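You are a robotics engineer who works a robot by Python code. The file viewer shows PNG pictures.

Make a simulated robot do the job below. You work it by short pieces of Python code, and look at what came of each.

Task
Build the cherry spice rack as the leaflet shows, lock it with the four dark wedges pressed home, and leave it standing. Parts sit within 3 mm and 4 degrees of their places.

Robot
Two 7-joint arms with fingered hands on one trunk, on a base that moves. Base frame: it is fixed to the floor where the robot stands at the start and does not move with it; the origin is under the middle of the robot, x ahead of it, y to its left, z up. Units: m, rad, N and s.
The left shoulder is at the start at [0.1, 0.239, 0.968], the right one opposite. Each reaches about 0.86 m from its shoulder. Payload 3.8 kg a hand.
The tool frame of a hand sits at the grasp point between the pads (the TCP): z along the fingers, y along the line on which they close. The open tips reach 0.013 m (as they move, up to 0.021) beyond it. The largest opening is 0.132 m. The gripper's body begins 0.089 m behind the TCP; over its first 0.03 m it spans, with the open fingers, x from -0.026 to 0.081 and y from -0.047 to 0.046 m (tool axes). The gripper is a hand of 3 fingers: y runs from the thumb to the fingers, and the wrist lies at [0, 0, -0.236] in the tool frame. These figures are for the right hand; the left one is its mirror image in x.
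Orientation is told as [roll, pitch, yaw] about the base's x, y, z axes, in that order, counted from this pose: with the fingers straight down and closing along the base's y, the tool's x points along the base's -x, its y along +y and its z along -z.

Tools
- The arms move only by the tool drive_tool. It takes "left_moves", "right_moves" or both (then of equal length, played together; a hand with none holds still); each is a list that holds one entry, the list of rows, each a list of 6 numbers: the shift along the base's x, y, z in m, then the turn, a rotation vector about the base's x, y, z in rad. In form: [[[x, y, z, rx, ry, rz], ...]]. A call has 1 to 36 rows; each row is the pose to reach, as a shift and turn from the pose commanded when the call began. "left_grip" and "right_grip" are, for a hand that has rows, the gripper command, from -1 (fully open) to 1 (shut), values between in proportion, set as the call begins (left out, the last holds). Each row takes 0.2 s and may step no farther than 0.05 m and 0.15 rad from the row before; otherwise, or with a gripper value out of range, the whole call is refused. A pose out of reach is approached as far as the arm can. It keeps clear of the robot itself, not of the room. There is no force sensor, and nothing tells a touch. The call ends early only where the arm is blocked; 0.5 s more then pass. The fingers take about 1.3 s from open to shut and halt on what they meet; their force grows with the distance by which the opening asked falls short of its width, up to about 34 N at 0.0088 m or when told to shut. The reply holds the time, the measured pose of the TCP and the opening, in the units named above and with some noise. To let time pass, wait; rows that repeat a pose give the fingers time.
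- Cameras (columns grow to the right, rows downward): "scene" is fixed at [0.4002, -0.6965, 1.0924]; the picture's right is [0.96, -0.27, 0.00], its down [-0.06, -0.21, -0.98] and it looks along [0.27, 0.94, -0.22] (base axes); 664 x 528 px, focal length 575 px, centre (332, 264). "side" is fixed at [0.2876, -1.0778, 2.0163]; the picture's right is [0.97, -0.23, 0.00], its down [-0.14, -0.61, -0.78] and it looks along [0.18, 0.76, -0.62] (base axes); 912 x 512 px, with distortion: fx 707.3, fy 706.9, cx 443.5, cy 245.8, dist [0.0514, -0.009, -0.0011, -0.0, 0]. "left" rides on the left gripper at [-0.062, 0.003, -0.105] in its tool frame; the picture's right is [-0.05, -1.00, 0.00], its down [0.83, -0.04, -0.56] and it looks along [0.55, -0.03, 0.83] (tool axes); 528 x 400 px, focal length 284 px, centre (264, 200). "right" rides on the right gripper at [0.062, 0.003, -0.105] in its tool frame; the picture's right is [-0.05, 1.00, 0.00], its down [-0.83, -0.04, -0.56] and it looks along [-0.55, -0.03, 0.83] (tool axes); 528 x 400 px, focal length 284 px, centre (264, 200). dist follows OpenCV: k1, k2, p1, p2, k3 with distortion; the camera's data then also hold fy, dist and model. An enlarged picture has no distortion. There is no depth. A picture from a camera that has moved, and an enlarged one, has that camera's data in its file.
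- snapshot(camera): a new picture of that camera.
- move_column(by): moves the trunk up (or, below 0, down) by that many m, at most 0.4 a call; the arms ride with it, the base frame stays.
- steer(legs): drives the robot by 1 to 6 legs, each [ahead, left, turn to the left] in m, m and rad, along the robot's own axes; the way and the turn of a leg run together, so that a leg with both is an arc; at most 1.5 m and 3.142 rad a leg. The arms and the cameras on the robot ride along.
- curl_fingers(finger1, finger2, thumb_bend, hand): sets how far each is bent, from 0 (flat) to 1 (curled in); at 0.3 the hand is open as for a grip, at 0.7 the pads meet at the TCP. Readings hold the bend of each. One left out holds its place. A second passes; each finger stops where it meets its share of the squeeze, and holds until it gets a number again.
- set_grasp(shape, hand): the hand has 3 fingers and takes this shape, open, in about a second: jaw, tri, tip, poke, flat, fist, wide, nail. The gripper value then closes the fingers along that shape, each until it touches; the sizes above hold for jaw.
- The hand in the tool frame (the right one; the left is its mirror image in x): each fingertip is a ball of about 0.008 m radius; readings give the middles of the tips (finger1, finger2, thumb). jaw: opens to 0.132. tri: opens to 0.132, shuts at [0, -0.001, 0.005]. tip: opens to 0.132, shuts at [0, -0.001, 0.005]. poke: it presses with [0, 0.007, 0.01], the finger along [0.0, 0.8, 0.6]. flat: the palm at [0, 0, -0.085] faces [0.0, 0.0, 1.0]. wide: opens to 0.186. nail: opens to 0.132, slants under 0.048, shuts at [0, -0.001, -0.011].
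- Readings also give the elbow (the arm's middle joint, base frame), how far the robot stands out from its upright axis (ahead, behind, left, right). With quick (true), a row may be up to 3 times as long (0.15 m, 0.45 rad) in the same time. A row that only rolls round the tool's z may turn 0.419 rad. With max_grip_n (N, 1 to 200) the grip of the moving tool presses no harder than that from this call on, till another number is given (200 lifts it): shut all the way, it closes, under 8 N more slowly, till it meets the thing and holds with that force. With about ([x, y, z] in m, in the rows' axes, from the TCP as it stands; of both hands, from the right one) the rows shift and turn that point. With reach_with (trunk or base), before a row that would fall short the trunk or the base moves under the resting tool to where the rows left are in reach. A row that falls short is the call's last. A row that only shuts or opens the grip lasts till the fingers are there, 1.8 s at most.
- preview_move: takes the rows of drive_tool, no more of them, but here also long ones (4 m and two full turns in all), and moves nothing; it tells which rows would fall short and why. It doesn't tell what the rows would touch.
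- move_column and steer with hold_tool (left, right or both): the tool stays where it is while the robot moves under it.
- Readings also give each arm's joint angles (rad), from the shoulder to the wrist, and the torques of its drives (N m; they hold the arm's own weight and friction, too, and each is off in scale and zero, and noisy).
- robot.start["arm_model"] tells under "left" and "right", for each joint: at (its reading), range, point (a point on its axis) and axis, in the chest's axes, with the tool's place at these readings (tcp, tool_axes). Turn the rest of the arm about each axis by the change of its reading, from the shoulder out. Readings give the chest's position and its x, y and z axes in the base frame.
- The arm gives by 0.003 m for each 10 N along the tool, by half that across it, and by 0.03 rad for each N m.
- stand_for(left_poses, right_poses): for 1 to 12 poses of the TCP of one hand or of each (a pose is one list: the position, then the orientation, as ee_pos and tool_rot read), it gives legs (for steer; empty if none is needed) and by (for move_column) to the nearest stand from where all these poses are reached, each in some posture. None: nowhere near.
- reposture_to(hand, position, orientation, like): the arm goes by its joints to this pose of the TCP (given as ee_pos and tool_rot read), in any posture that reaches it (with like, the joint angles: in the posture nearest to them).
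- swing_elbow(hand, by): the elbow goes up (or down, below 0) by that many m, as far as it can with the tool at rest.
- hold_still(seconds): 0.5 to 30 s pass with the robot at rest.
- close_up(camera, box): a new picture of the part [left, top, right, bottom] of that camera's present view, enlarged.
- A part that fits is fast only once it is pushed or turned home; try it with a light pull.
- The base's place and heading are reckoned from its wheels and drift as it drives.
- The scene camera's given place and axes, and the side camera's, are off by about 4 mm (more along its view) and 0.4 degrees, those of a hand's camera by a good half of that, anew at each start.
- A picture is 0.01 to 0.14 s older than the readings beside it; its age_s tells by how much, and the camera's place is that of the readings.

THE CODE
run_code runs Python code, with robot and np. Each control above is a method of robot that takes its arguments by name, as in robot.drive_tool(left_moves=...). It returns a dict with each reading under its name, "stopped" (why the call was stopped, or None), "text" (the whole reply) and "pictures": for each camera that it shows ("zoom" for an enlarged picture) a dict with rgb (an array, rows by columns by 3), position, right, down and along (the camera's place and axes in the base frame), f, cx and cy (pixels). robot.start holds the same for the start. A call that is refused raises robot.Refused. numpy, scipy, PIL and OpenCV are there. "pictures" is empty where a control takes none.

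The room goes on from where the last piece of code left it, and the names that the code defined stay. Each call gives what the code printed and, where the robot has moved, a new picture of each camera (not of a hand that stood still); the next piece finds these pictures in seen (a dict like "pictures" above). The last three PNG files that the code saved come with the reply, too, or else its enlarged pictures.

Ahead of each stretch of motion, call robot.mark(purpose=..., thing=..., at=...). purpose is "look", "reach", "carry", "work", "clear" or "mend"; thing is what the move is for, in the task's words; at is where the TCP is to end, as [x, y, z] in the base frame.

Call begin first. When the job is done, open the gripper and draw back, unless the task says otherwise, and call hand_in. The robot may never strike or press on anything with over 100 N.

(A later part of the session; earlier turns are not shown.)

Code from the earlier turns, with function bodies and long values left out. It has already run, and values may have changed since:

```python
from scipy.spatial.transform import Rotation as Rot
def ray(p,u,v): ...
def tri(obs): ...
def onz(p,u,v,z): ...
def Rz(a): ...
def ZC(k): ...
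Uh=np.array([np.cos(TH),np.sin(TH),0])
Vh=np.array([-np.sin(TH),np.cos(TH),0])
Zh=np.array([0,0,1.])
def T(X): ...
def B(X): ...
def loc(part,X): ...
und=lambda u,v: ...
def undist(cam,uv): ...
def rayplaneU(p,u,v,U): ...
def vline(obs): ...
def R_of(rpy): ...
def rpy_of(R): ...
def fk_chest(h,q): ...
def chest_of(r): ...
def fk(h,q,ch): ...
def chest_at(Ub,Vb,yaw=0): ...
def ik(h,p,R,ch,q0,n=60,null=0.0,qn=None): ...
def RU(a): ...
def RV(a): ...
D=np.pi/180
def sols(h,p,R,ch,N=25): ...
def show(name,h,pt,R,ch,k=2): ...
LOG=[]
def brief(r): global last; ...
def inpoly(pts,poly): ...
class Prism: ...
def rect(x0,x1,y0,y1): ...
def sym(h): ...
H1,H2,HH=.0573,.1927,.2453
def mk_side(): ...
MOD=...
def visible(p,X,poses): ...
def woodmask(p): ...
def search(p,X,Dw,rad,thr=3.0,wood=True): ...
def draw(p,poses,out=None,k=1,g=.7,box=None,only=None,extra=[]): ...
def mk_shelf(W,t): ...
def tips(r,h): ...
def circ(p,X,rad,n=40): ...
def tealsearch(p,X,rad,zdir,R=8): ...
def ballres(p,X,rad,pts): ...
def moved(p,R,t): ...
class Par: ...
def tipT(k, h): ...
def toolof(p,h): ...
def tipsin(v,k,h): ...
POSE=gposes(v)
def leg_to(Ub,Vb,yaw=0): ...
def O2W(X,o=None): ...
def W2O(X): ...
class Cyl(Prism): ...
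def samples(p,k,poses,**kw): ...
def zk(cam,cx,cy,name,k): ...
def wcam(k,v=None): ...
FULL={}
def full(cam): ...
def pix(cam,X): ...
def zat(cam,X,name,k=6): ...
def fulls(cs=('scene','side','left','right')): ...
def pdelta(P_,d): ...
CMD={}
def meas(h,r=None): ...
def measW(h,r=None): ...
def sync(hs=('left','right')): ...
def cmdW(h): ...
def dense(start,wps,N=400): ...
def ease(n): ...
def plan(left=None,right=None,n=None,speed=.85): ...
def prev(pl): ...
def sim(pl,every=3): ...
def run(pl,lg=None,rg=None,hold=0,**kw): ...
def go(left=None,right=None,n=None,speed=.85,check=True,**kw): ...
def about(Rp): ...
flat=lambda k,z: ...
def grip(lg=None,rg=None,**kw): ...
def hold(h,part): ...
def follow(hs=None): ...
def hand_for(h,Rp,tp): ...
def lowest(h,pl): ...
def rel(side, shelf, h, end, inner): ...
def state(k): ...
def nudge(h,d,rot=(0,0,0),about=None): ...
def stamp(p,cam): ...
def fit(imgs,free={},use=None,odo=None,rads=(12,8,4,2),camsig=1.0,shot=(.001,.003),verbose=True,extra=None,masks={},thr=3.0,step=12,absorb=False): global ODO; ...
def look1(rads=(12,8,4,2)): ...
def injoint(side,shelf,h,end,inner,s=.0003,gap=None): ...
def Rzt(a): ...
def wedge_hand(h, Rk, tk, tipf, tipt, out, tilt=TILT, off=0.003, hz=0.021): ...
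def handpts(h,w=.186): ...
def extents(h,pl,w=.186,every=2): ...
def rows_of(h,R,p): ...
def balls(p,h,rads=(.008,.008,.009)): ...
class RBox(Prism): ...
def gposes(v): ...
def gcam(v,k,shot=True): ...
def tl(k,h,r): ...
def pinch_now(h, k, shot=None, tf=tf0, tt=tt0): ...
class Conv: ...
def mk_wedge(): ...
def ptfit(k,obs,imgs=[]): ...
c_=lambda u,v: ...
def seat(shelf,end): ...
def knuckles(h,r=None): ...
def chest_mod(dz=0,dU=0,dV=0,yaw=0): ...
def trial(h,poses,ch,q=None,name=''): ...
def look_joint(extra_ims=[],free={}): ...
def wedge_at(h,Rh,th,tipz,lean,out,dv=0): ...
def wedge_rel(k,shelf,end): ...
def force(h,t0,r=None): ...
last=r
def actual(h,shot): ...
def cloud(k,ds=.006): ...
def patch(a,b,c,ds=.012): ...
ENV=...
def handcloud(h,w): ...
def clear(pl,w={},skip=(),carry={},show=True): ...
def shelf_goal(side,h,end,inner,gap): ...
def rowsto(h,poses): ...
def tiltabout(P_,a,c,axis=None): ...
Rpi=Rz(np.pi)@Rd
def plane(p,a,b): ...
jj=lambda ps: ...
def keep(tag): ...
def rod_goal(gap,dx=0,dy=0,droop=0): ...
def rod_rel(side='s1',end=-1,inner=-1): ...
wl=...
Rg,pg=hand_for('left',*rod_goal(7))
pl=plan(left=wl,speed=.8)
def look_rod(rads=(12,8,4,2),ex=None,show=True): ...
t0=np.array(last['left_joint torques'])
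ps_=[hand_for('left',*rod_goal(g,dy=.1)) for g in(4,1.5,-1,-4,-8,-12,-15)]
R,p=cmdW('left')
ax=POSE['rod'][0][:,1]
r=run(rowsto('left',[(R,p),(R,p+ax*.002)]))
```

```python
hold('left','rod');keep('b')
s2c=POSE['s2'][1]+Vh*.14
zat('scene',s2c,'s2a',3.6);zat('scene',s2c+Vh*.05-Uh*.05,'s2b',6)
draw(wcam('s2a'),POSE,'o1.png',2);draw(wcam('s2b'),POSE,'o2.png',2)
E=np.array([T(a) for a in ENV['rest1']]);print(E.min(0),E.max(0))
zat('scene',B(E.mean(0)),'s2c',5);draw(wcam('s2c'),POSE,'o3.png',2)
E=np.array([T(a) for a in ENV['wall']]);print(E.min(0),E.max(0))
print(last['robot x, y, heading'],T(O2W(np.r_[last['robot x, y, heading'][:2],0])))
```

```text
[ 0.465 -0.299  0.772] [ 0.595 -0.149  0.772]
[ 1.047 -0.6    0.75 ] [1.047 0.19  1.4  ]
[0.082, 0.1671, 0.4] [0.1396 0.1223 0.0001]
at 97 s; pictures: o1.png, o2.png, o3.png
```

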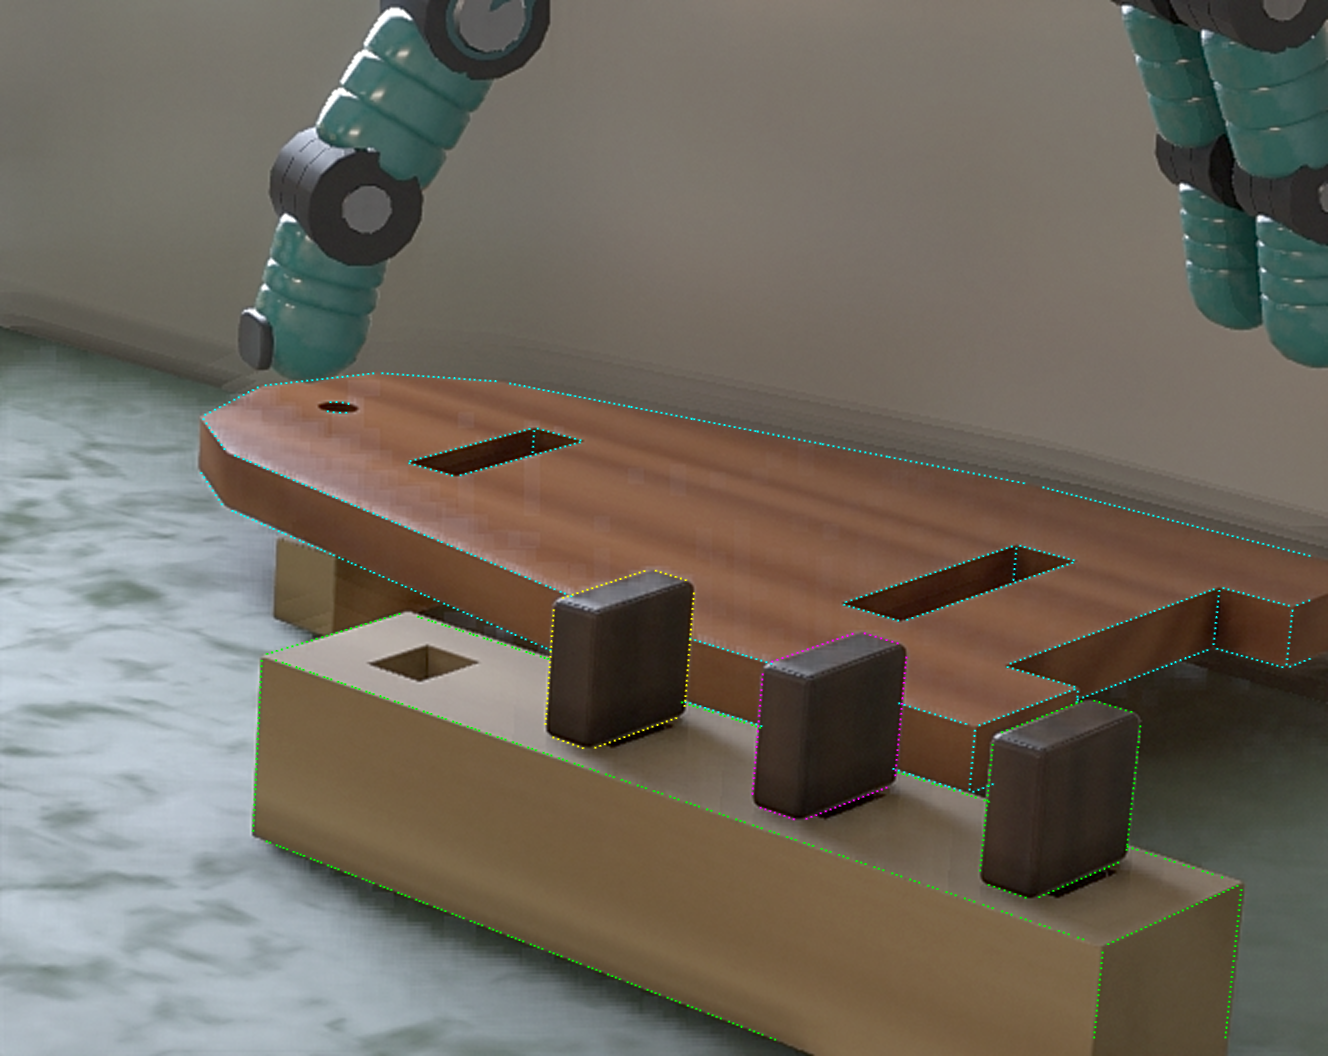

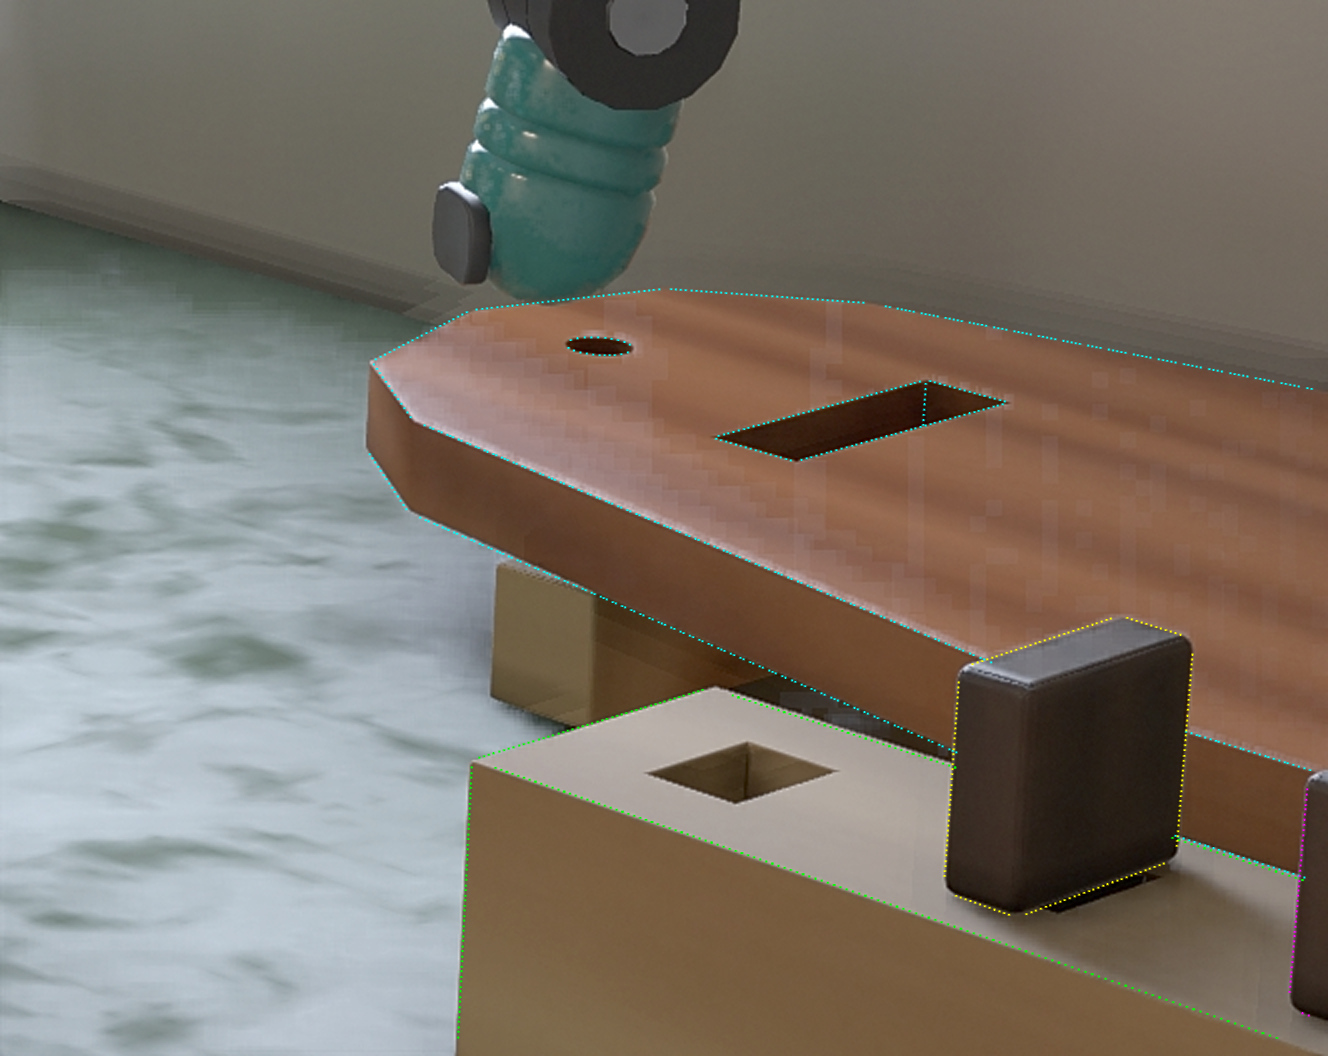

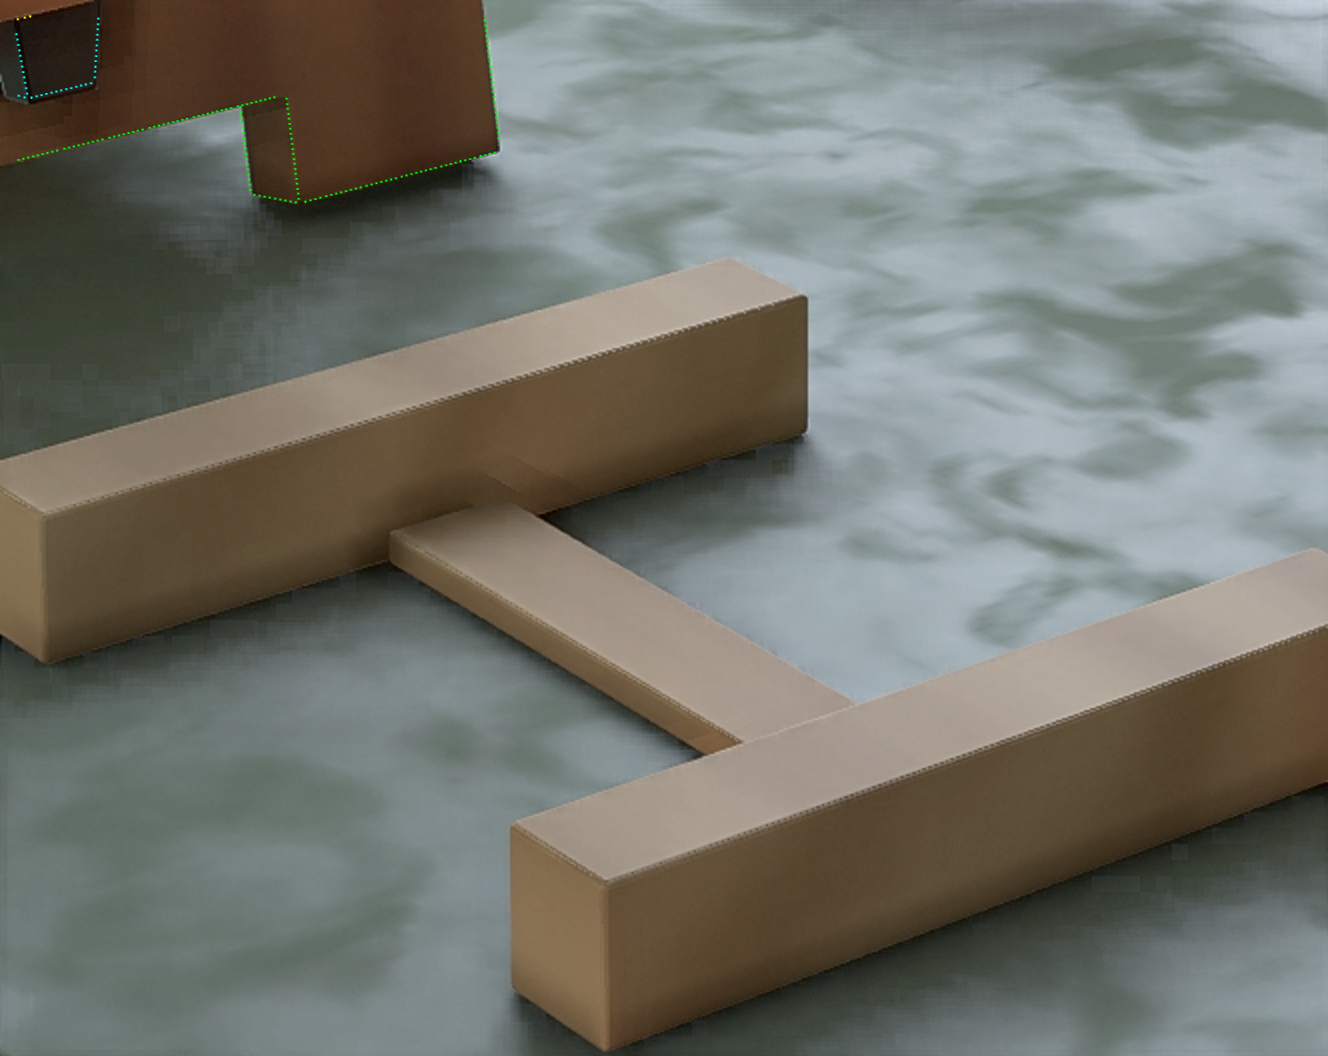

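```python
print('bar s2',T(onz(wcam('s2b'),491/2,697/2,.75)),T(onz(wcam('s2b'),590/2,728/2,.75)))
print('bars s1',[T(onz(wcam('s2c'),u/2,v/2,.75)) for u,v in((48,662),(806,433),(513,988),(607,1051))])
# wall foot line
print('wall',T(onz(wcam('s2b'),0,200/2,.75)),T(onz(wcam('s2b'),400/2,315/2,.75)))
print([ (l.round(4)) for l in MOD['s2'][0].loops][0])
ch2=chest_mod(0,.06,-.06,30*D)
hg=.18
pgs=B([.956,-.346+hg,.7835])
piv=B([.956,-.346,.772])
seq=[(Rpi,B([.928,-.161,.93])),(Rpi,pgs)]
for a,dz,dU in((20,.012,-.01),(50,.03,-.04),(90,.09,-.12)):
    Q=RU(a*D);seq.append((Q@Rpi,piv+Q@(pgs-piv)+Zh*dz+Uh*dU))
for s in seq:print(T(s[1]))
q=trial('right',seq,ch2,name='fetch')
trial('left',[cmdW('left')],ch2,name='hold')
```

```text
bar s2 [ 0.8918 -0.1359  0.75  ] [ 0.8926 -0.1548  0.75  ]
bars s1 [array([ 0.4675, -0.1684,  0.75  ]), array([ 0.5961, -0.1701,  0.75  ]), array([ 0.4659, -0.2799,  0.75  ]), array([ 0.4661, -0.299 ,  0.75  ])]
wall [1.0462 0.1238 0.75  ] [1.0455 0.0197 0.75  ]
[[ 0.0452  0.018 ]
 [ 0.0452  0.    ]
 [ 0.085   0.    ]
 [ 0.085   0.09  ]
 [ 0.0561  0.2352]
 [ 0.0361  0.2617]
 [ 0.      0.2725]
 [-0.0361  0.2617]
 [-0.0561  0.2352]
 [-0.085   0.09  ]
 [-0.085   0.    ]
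 [-0.0452  0.    ]
 [-0.0452  0.018 ]]
[ 0.928 -0.161  0.93 ]
[ 0.956  -0.166   0.7835]
[ 0.946  -0.1808  0.8564]
[ 0.916  -0.2391  0.9473]
[ 0.836  -0.3575  1.042 ]
   fetch r [ 1.42  1.37 -1.35  0.98  1.78 -1.43  0.44] elb [ 0.65 -0.26  1.2 ] err 0.0000 worst 0.0000
   fetch r [ 1.25  0.9  -1.17  0.2   1.67 -1.31  0.04] elb [ 0.67 -0.15  1.09] err 0.0002 worst 0.0002
   fetch r [ 1.08  1.18 -0.78  0.5   1.79 -1.44 -0.  ] elb [ 0.65 -0.24  1.12] err 0.0000 worst 0.0001
   fetch r [ 0.88  1.25 -0.03  0.34  1.77 -1.83 -0.22] elb [ 0.63 -0.29  1.12] err 0.0192 worst 0.0192
   fetch r [ 0.34  1.36  0.06  0.33  2.86 -1.9  -0.05] elb [ 0.56 -0.37  1.1 ] err 0.0882 worst 0.0882
   hold l [ 1.84  0.53 -1.36  1.81 -1.39  1.32  1.13] elb [0.39 0.46 1.22] err 0.0000 worst 0.0000
at 97 s; pictures: none, as the robot has not moved
```

```python
X,e=tri([(wcam(FULL['scene']),67,141),(wcam(FULL['side']),297,217)]);print('nose',T(X),e)
for Ub,Vb,yw in((.205,.05,33),(.21,.04,30)):
    ch2=chest_mod(0,Ub-.14,Vb-.122,yw*D)
    print('stand',Ub,Vb,yw)
    rel0=np.array([.664-.14,-.433-.122,0]);print('hand after',(Rz(yw*D)@rel0+[Ub,Vb,0]).round(3))
    seq=[(Rpi,B([.935,-.161,.93])),(Rpi,pgs),(RU(15*D)@Rpi,B([.945,-.172,.85])),(RU(45*D)@Rpi,B([.915,-.175,.99])),(Rz(10*D)@RU(80*D)@Rpi,B([.80,-.13,1.12])),(Rz(20*D)@RU(88*D)@Rpi,B([.74,-.08,1.2]))]
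    q=trial('right',seq,ch2,name='fetch')
    trial('left',[cmdW('left')],ch2,name='hold')
print([ (j['range']) for j in robot.start['arm_model']['right']['joints']] if 'joints' in robot.start['arm_model']['right'] else robot.start['arm_model']['right'])
```

```text
nose [0.3399 0.1232 1.0777] [1.5, 1.5]
stand 0.205 0.05 33
hand after [ 0.947 -0.13   0.   ]
   fetch r [ 1.38  1.45 -1.34  1.05  1.8  -1.41  0.47] elb [ 0.66 -0.27  1.21] err 0.0000 worst 0.0000
   fetch r [ 1.13  1.13 -1.18  0.61  1.7  -1.26  0.27] elb [ 0.68 -0.21  1.11] err 0.0000 worst 0.0000
   fetch r [ 0.97  1.31 -0.85  0.8   1.83 -1.34  0.2 ] elb [ 0.66 -0.27  1.13] err 0.0000 worst 0.0000
   fetch r [ 0.64  1.44 -0.23  0.85  2.16 -1.57  0.11] elb [ 0.62 -0.33  1.14] err 0.0000 worst 0.0000
   fetch r [ 0.26  1.15  0.61  1.3   2.36 -1.71  0.43] elb [ 0.57 -0.36  1.05] err 0.0000 worst 0.0000
   fetch r [ 0.43  1.03  0.69  1.52  2.42 -1.72  0.74] elb [ 0.59 -0.32  1.02] err 0.0000 worst 0.0000
   hold l [ 1.84  0.51 -1.36  1.8  -1.38  1.32  1.08] elb [0.38 0.45 1.22] err 0.0000 worst 0.0000
stand 0.21 0.04 30
hand after [ 0.941 -0.179  0.   ]
   fetch r [ 1.44  1.35 -1.35  1.02  1.77 -1.43  0.49] elb [ 0.66 -0.27  1.2 ] err 0.0000 worst 0.0000
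   fetch r [ 1.2   1.03 -1.2   0.55  1.67 -1.27  0.27] elb [ 0.68 -0.21  1.1 ] err 0.0000 worst 0.0000
   fetch r [ 1.06  1.24 -0.89  0.78  1.78 -1.35  0.22] elb [ 0.66 -0.28  1.13] err 0.0000 worst 0.0000
   fetch r [ 0.77  1.4  -0.33  0.88  2.13 -1.55  0.14] elb [ 0.62 -0.35  1.14] err 0.0000 worst 0.0000
   fetch r [ 0.36  1.14  0.5   1.32  2.35 -1.68  0.44] elb [ 0.57 -0.37  1.05] err 0.0000 worst 0.0000
   fetch r [ 0.53  1.    0.59  1.53  2.39 -1.7   0.74] elb [ 0.59 -0.33  1.02] err 0.0000 worst 0.0000
   hold l [ 1.82  0.6  -1.35  1.87 -1.39  1.32  1.11] elb [0.38 0.46 1.22] err 0.0000 worst 0.0000
{'at': [2.60874, 0.7676, -0.9718, 1.65318, 2.16054, -2.0101, 0.12863], 'range': [[-1.15192, 2.96706], [-0.40143, 2.56563], [-2.56563, 2.56563], [0.03491, 2.51327], [-2.86234, 2.86234], [-2.00713, 2.00713], [-3.00197, 3.00197]], 'point': [[0.02, -0.1739, 0.0], [0.0304, -0.2317, 0.0363], [0.0742, -0.2514, 0.1202], [0.1678, -0.2711, 0.3267], [0.1487, -0.1895, 0.3808], [0.0814, -0.0079, 0.4393], [0.1121, -0.0079, 0.3937]], 'axis': [[0.0, -0.9553, 0.2955], [0.8614, -0.1501, -0.4853], [0.4534, -0.2035, 0.8678], [-0.8405, -0.4215, 0.3404], [-0.3328, 0.8975, 0.2894], [0.8228, 0.1264, 0.5542], [0.5586, 0.0008, -0.8295]], 'slides': [False, False, False, False, False, False, False], 'tcp': [0.2134, -0.0077, 0.2433], 'tool_axes': [[-0.8295, 0.0019, -0.5586], [0.0011, 1.0, 0.0017], [0.5586, 0.0008, -0.8295]]}
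at 97 s; pictures: none, as the robot has not moved
```

```python
p_=wcam(FULL['scene']);b0=B([.1396,.1223,0])
for u,v in((20,110),(36,170),(40,230),(34,290),(20,335),(3,357)):
    o,d=ray(p_,u,v);s=((b0-o)[:2]@d[:2])/(d[:2]@d[:2]);X=o+s*d;print((u,v),'radius %.3f z %.3f'%(np.linalg.norm((X-b0)[:2]),X[2]))
p_=wcam(FULL['side'])
for u,v in((295,300),(290,340),(270,380),(300,420),(318,455)):
    o,d=ray(p_,u,v);s=(.1223-T(o)[1])/(d@Vh);print((u,v),T(o+s*d))
print([ (l.get('robot x, y, heading')) for l in LOG if l.get('robot x, y, heading')][::8])
```

```text
(20, 110) radius 0.138 z 1.119
(36, 170) radius 0.150 z 1.039
(40, 230) radius 0.147 z 0.954
(34, 290) radius 0.130 z 0.867
(20, 335) radius 0.106 z 0.801
(3, 357) radius 0.081 z 0.771
(295, 300) [0.3023 0.1223 0.8462]
(290, 340) [0.2711 0.1223 0.7267]
(270, 380) [0.1996 0.1223 0.6248]
(300, 420) [0.2556 0.1223 0.4194]
(318, 455) [0.288  0.1223 0.2299]
[[-0.0012, 0.0002, -0.004], [0.1401, 0.0376, 0.405], [0.1401, 0.0376, 0.405], [0.14, 0.0376, 0.405], [0.1401, 0.0376, 0.405], [0.082, 0.1672, 0.402], [0.082, 0.1672, 0.402]]
at 97 s; pictures: none, as the robot has not moved
```

```python
lg_=leg_to(.21,.04,28*D);print(lg_)
L0=measW('left');CL0=CMD['left']
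robot.mark(purpose='reach',thing='second side',at=W2O(B([.933,-.204,.93])).tolist())
r=robot.steer(legs=[lg_],hold_tool='left');brief(r);print(r['text'][:300]);print(r['robot x, y, heading'])
sync();L1=measW('left');print('left moved',T(L1[1]-L0[1])*1e3,T(Rot.from_matrix(L1[0]@L0[0].T).as_rotvec())/D);force('left',t0)
fulls()
zk('right',264,200,'r1',1);zk('left',255,345,'l2',4);zk('left',264,200,'l1',1)
for i,c in enumerate(['r1','l2']):draw(wcam(c),POSE,'o%d.png'%(i+1),2)
```

```text
[0.04897169216910562, -0.09784226633432841, 0.49002719178258736]
t 101.4 stopped None
  l T [0.5411 0.1629 0.9674] w 0.0113 q [ 1.49  0.5  -0.98  1.89 -1.63  1.69  1.16] elb [0.39  0.454 1.117]
  r T [ 0.9355 -0.1987  0.932 ] w 0.1423 q [ 1.59  1.38 -1.66  0.98  1.94 -1.34  0.41] elb [ 0.654 -0.285  1.222]
time_s: 101.4
left_ee_pos: [0.436, 0.3594, 0.9674]
left_tool_rot: [0.002, 0.186, 1.983]
left_grip_width: 0.0113
left_shape: wide
left_bend: [0.68, 0.68, 0.67]
left_fingertips: [[-0.0117, 0.0118, 0.0052], [0.0129, 0.0134, 0.0041], [0.0, -0.0141, 0.0039]]
left_joint angles: [1.489, 0.499, -0.976, 1.89
[0.1829, 0.1162, 0.902]
left moved [ 1.1774  1.2385 -0.6   ] [-0.1152  0.112   0.6092]
  force by left hand ~ [ 0.8 -2.5  0.2]
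at 101 s; pictures: scene, right, side, o1.png, o2.png
```

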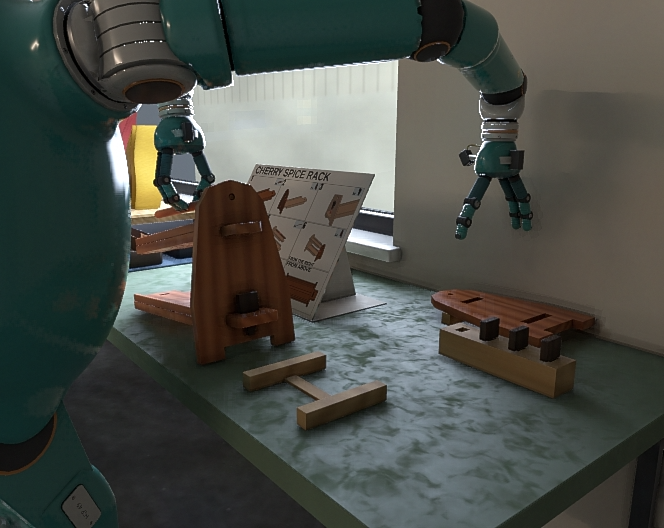

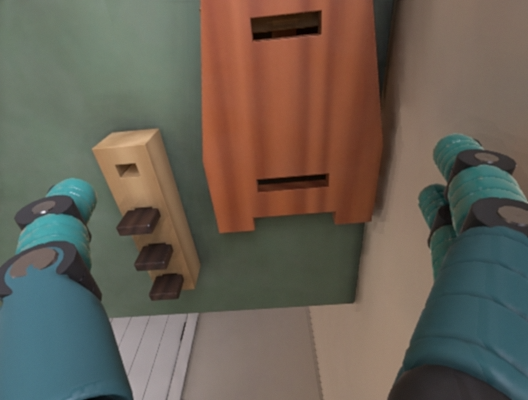

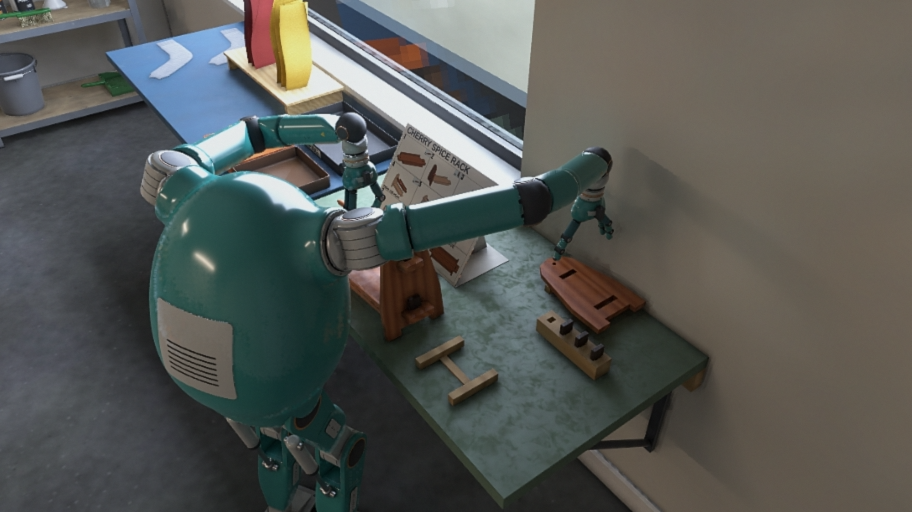

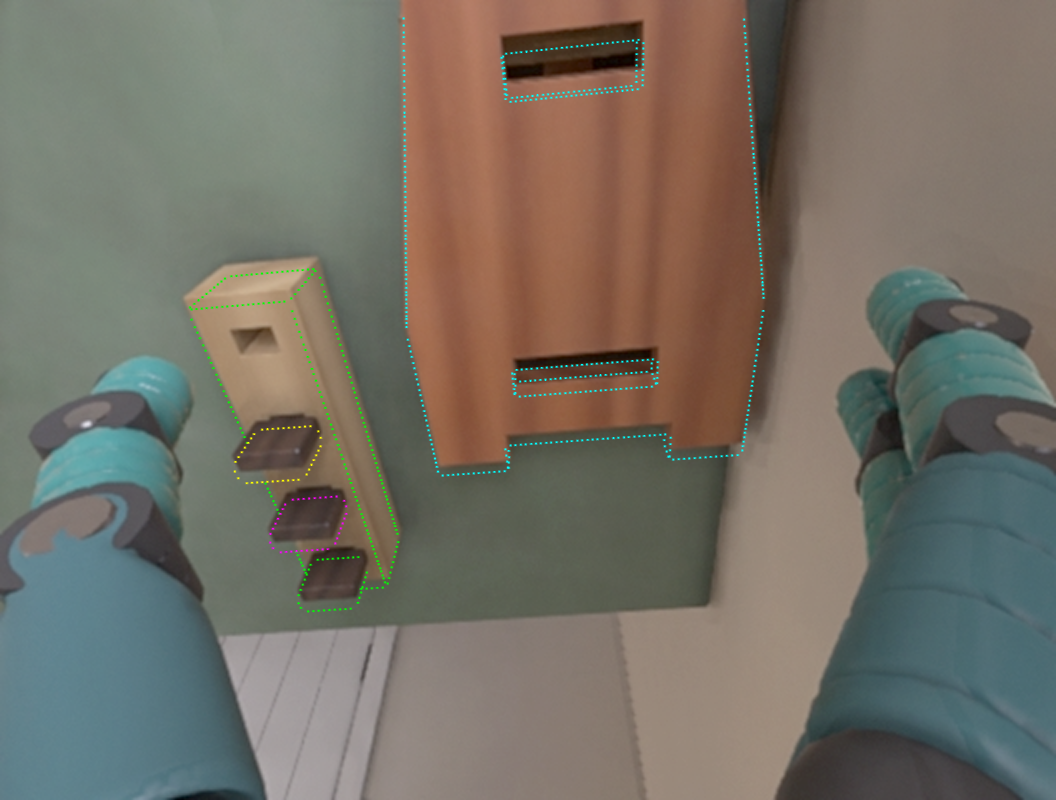

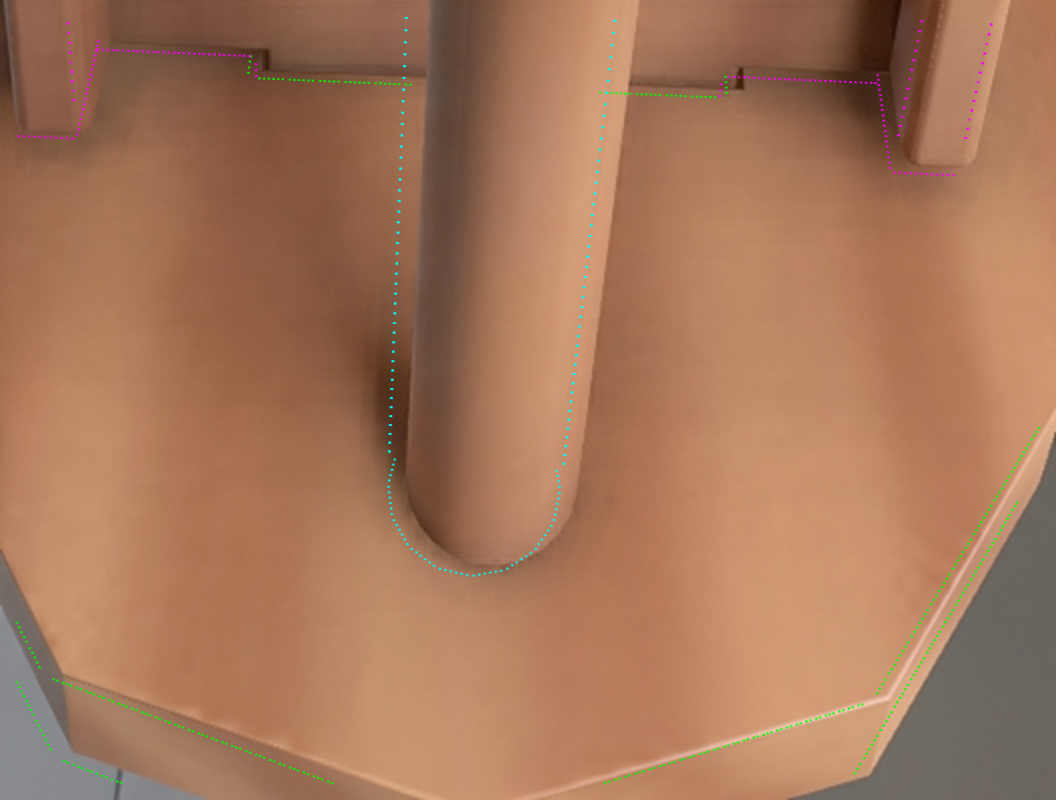

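```python
hole=POSE['s1'][1]+POSE['s1'][0]@[0,HH,-.0075]
ims=['r1',zk('right',290,110,'r2',2.2),zk('right',150,240,'r3',3),'l2','l1',zat('scene',hole+Vh*.06,'sr',6),zat('scene',POSE['s1'][1]+Zh*.14,'sa',2.8),zat('scene',s2c,'s2a',3.6),zat('side',s2c,'s2d',5)]
fit(ims,{'rod':(.003,.02),'s1':(.0007,.003),'n':(.0015,.005),'s2':(.0007,.0007,.0001,.0005,.0005,.003)},use=['rod','s1','n','s2','blk','k1','k2','k3'],odo=[.006,.006,.012,.0002],rads=(16,12,8,4,2),extra=injoint('s1','n',H2,-1,-1))
rod_rel();state('s1');rel('s1','n',H2,-1,-1);print(T(POSE['s2'][1]),T(POSE['s2'][0][:,1]))
for h,s_ in(('left','l1'),('right','r1')):print(h,'actual',T(actual(h,s_)[1]),'cmd',T(cmdW(h)[1]))
for i,c in enumerate(['r1','l2','sr']):draw(wcam(c,fit.v),POSE,'o%d.png'%(i+1),2 if i<2 else 1.5)
```

```text
rod moved [ 1.16  0.03 -0.37] [-0.07 -0.09 -0.43] sd [0.4 0.9 0.3] [0.08 1.12 0.24]
  s1 moved [-0.03  0.05 -0.03] [-0.02  0.    0.05] sd [0.3 0.4 0.2] [0.09 0.06 0.1 ]
  n moved [-0.45  0.66 -0.07] [0.02 0.08 0.15] sd [0.5 0.4 0.3] [0.04 0.09 0.15]
  s2 moved [-0.23 -0.12  0.08] [ 0.01  0.01 -0.02] sd [0.1 0.1 0.1] [0.02 0.02 0.05]
  ODO [-0.0021  0.0003 -0.0089  0.0001] sd [0.0009 0.0015 0.0018 0.0002]
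  in/found/all r1:s2 79/86/87 r1:blk 29/39/43 r1:k1 6/8/8 r1:k2 8/8/8 r1:k3 7/7/7 r2:s2 105/111/116 r2:blk 0/3/3 r3:s2 15/15/15 r3:blk 4/24/40 r3:k1 20/23/23 r3:k2 14/17/22 r3:k3 16/18/21 l2:rod 27/31/34 l2:s1 50/65/67 l2:n 9/9/14 l1:rod 20/20/24 l1:s1 26/30/35 l1:s2 13/13/44 l1:blk 5/5/16 l1:k3 3/3/4 sr:rod 14/16/21 sr:s1 84/103/121 sr:n 48/54/66 sa:rod 10/11/15 sa:s1 110/115/148 sa:n 47/63/67 s2a:s2 124/126/142 s2a:blk 39/55/57 s2a:k1 15/16/16 s2a:k2 17/18/18 s2a:k3 16/17/18 s2d:s2 177/179/203 s2d:blk 20/25/32 s2d:k1 13/13/16 s2d:k2 5/5/6
  cam {'right': [1.0, 0.5, 0.1, -2.4, -0.9, -0.4], 'left[': [-1.0, -0.6, -0.4, -0.5, 0.3, 2.3], 'scene': [-0.0, -0.1, 0.1, 0.0, 0.0, 0.2], 'side': [0.0, -0.0, 0.1, 0.0, 0.0, 0.1]}
  peg tip vs hole: across 0.25 up -0.37 gap -13.67 mm; axis across 0.67 up -0.19 deg
   s1 [ 0.5384 -0.0443  0.7518] [-11.21   0.12  -0.11]
  tenon end vs slot: across 0.18  up 2.18  gap -52.35 mm; turn about U,V,Z [-2.71  0.02  0.06]
[ 0.9554 -0.3464  0.7796] [0.0002 1.     0.0001]
left actual [0.5405 0.1594 0.9669] cmd [0.5407 0.1591 0.9675]
right actual [ 0.9316 -0.2065  0.9309] cmd [ 0.9319 -0.2059  0.9321]
at 101 s; pictures: o1.png, o2.png, o3.png
```

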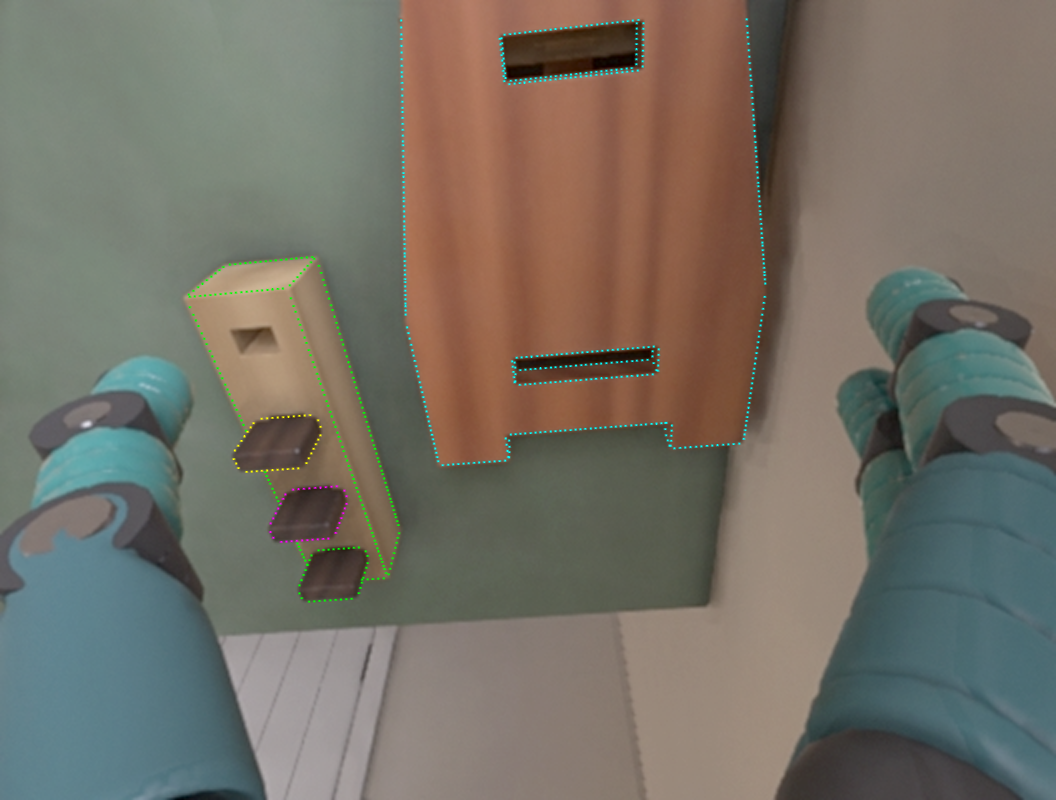

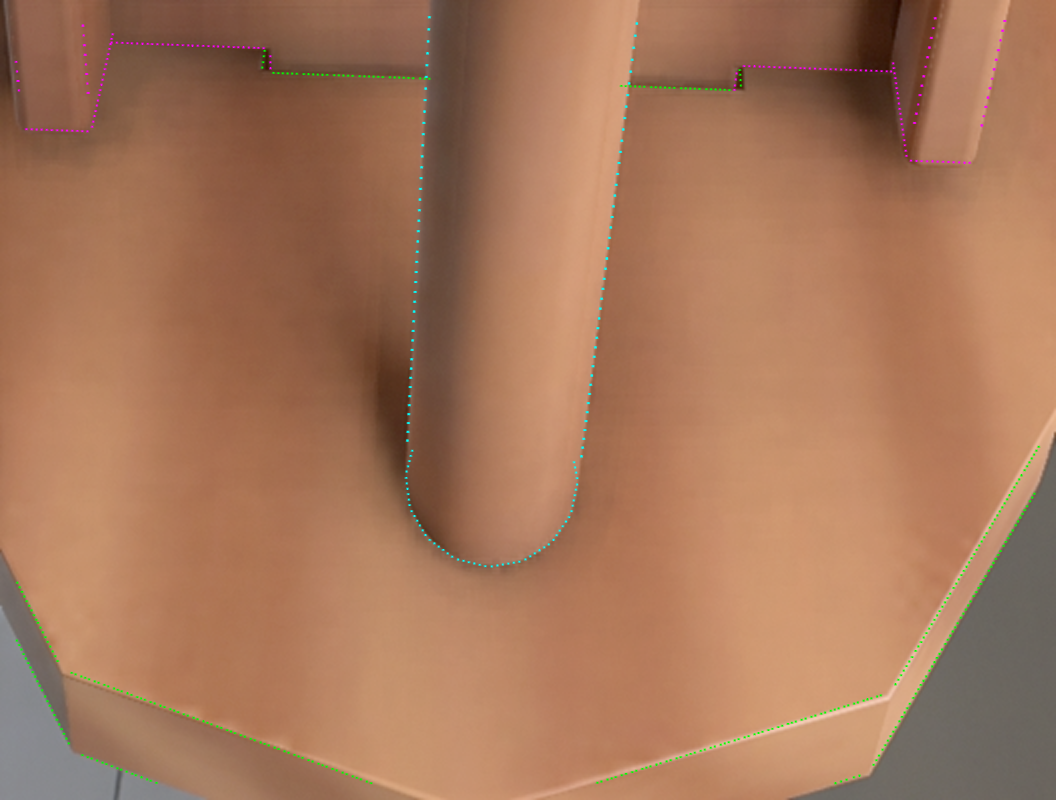

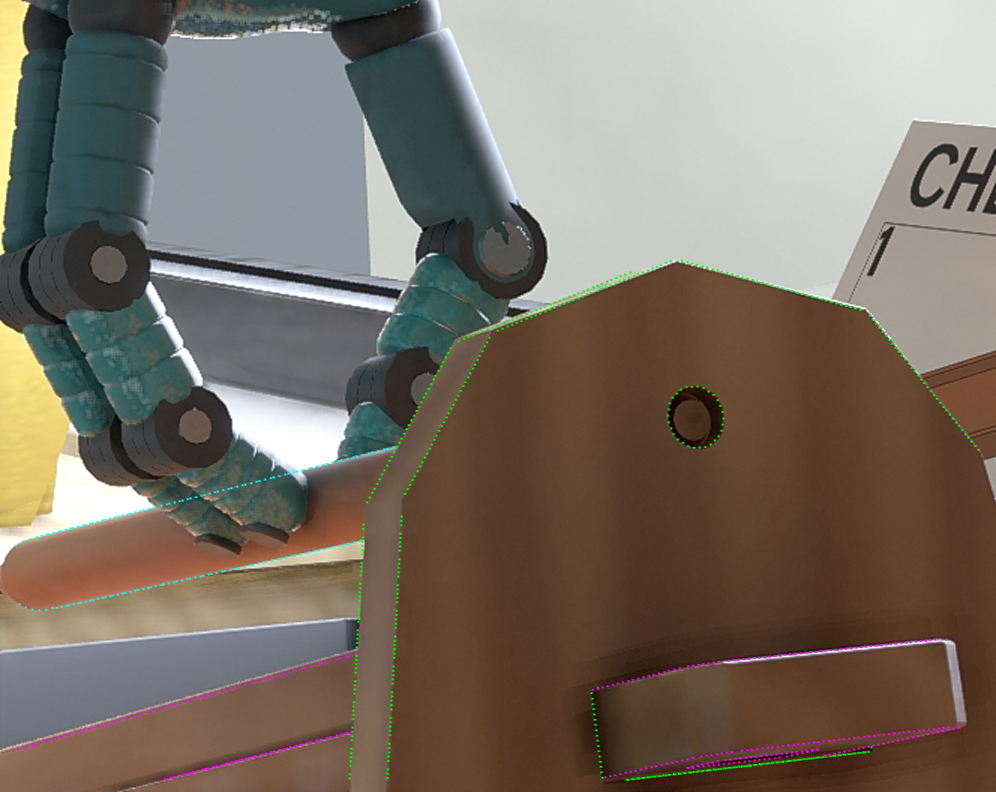

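```python
hold('left','rod')
p_=wcam('r1',fit.v);print('wall',[T(onz(p_,u/2,v/2,.75)) for u,v in((792,5),(722,500),(712,595))])
hg=.192;Rs2,ts2=POSE['s2'];pgs=ts2+Rs2@[-.0012,hg,.004]
pre=pgs+Zh*.02-Uh*.002
pl=plan(right=[(Rpi,pre+Zh*.05-Uh*.008-Vh*.008),(Rpi,pre)],speed=.6);prev(pl);clear(pl,{'right':.1423})
robot.mark(purpose='reach',thing='second side',at=W2O(pgs).tolist())
r=run(pl);fulls();print(r['right_fingertips'])
ims=[zk('right',264,200,'r1',1),zk('right',400,170,'r2',2.5),zat('scene',pgs,'s2a',5),zat('side',pgs,'s2d',6)]
fit(ims,{},use=['s2','blk'],rads=(12,8,4,2))
Ra,ta=actual('right','r1');print('actual',T(ta),'cmd',T(cmdW('right')[1]),[T(Ra@a+ta) for a in r['right_fingertips']])
for i,c in enumerate(['r1','s2a','s2d']):draw(wcam(c,fit.v),POSE,'o%d.png'%(i+1),2 if i<1 else 1.5)
```

```text
wall [array([ 1.049 , -0.1467,  0.75  ]), array([ 1.0466, -0.4248,  0.75  ]), array([ 1.0485, -0.5258,  0.75  ])]
6 rows: every row is in reach
   r hand 23wa 19wa 15wa 11wa 6wa 4wa
   r arm 73 69 65 62 57 54
   end q [ 1.34  1.02 -1.47  0.59  1.86 -1.24  0.31] elb [ 0.68 -0.21  1.13] err 0.0000
t 103.6 stopped None
  l T [0.5412 0.1629 0.9673] w 0.0113 q [ 1.49  0.5  -0.98  1.89 -1.63  1.69  1.16] elb [0.39  0.454 1.117]
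  r T [ 0.955  -0.1453  0.8034] w 0.1423 q [ 1.37  1.02 -1.58  0.6   1.95 -1.22  0.3 ] elb [ 0.677 -0.21   1.132]
   right lag mm [-0.4  1.7 -0.1] deg [ 0.06  0.23 -0.  ]
[[0.0122, 0.0792, 0.0007], [-0.012, 0.079, 0.0017], [-0.0001, -0.0809, 0.0011]]
  in/found/all r1:s2 122/124/130 r1:blk 12/13/39 r2:s2 32/33/36 s2a:s2 79/82/102 s2a:blk 26/33/36 s2d:s2 140/142/186 s2d:blk 2/6/10
  cam {'right': [0.1, 0.6, 0.2, 0.1, -1.4, 1.9], 'scene': [0.2, -0.1, 0.0, -0.0, -0.1, -0.0], 'side': [-0.0, 0.0, -0.0, 0.0, 0.0, -0.0]}
actual [ 0.9517 -0.1541  0.802 ] cmd [ 0.9522 -0.1544  0.8036] [array([ 1.0309, -0.1421,  0.801 ]), array([ 1.0307, -0.1663,  0.8   ]), array([ 0.8708, -0.154 ,  0.8013])]
at 104 s; pictures: scene, right, side, o1.png, o2.png, o3.png
```

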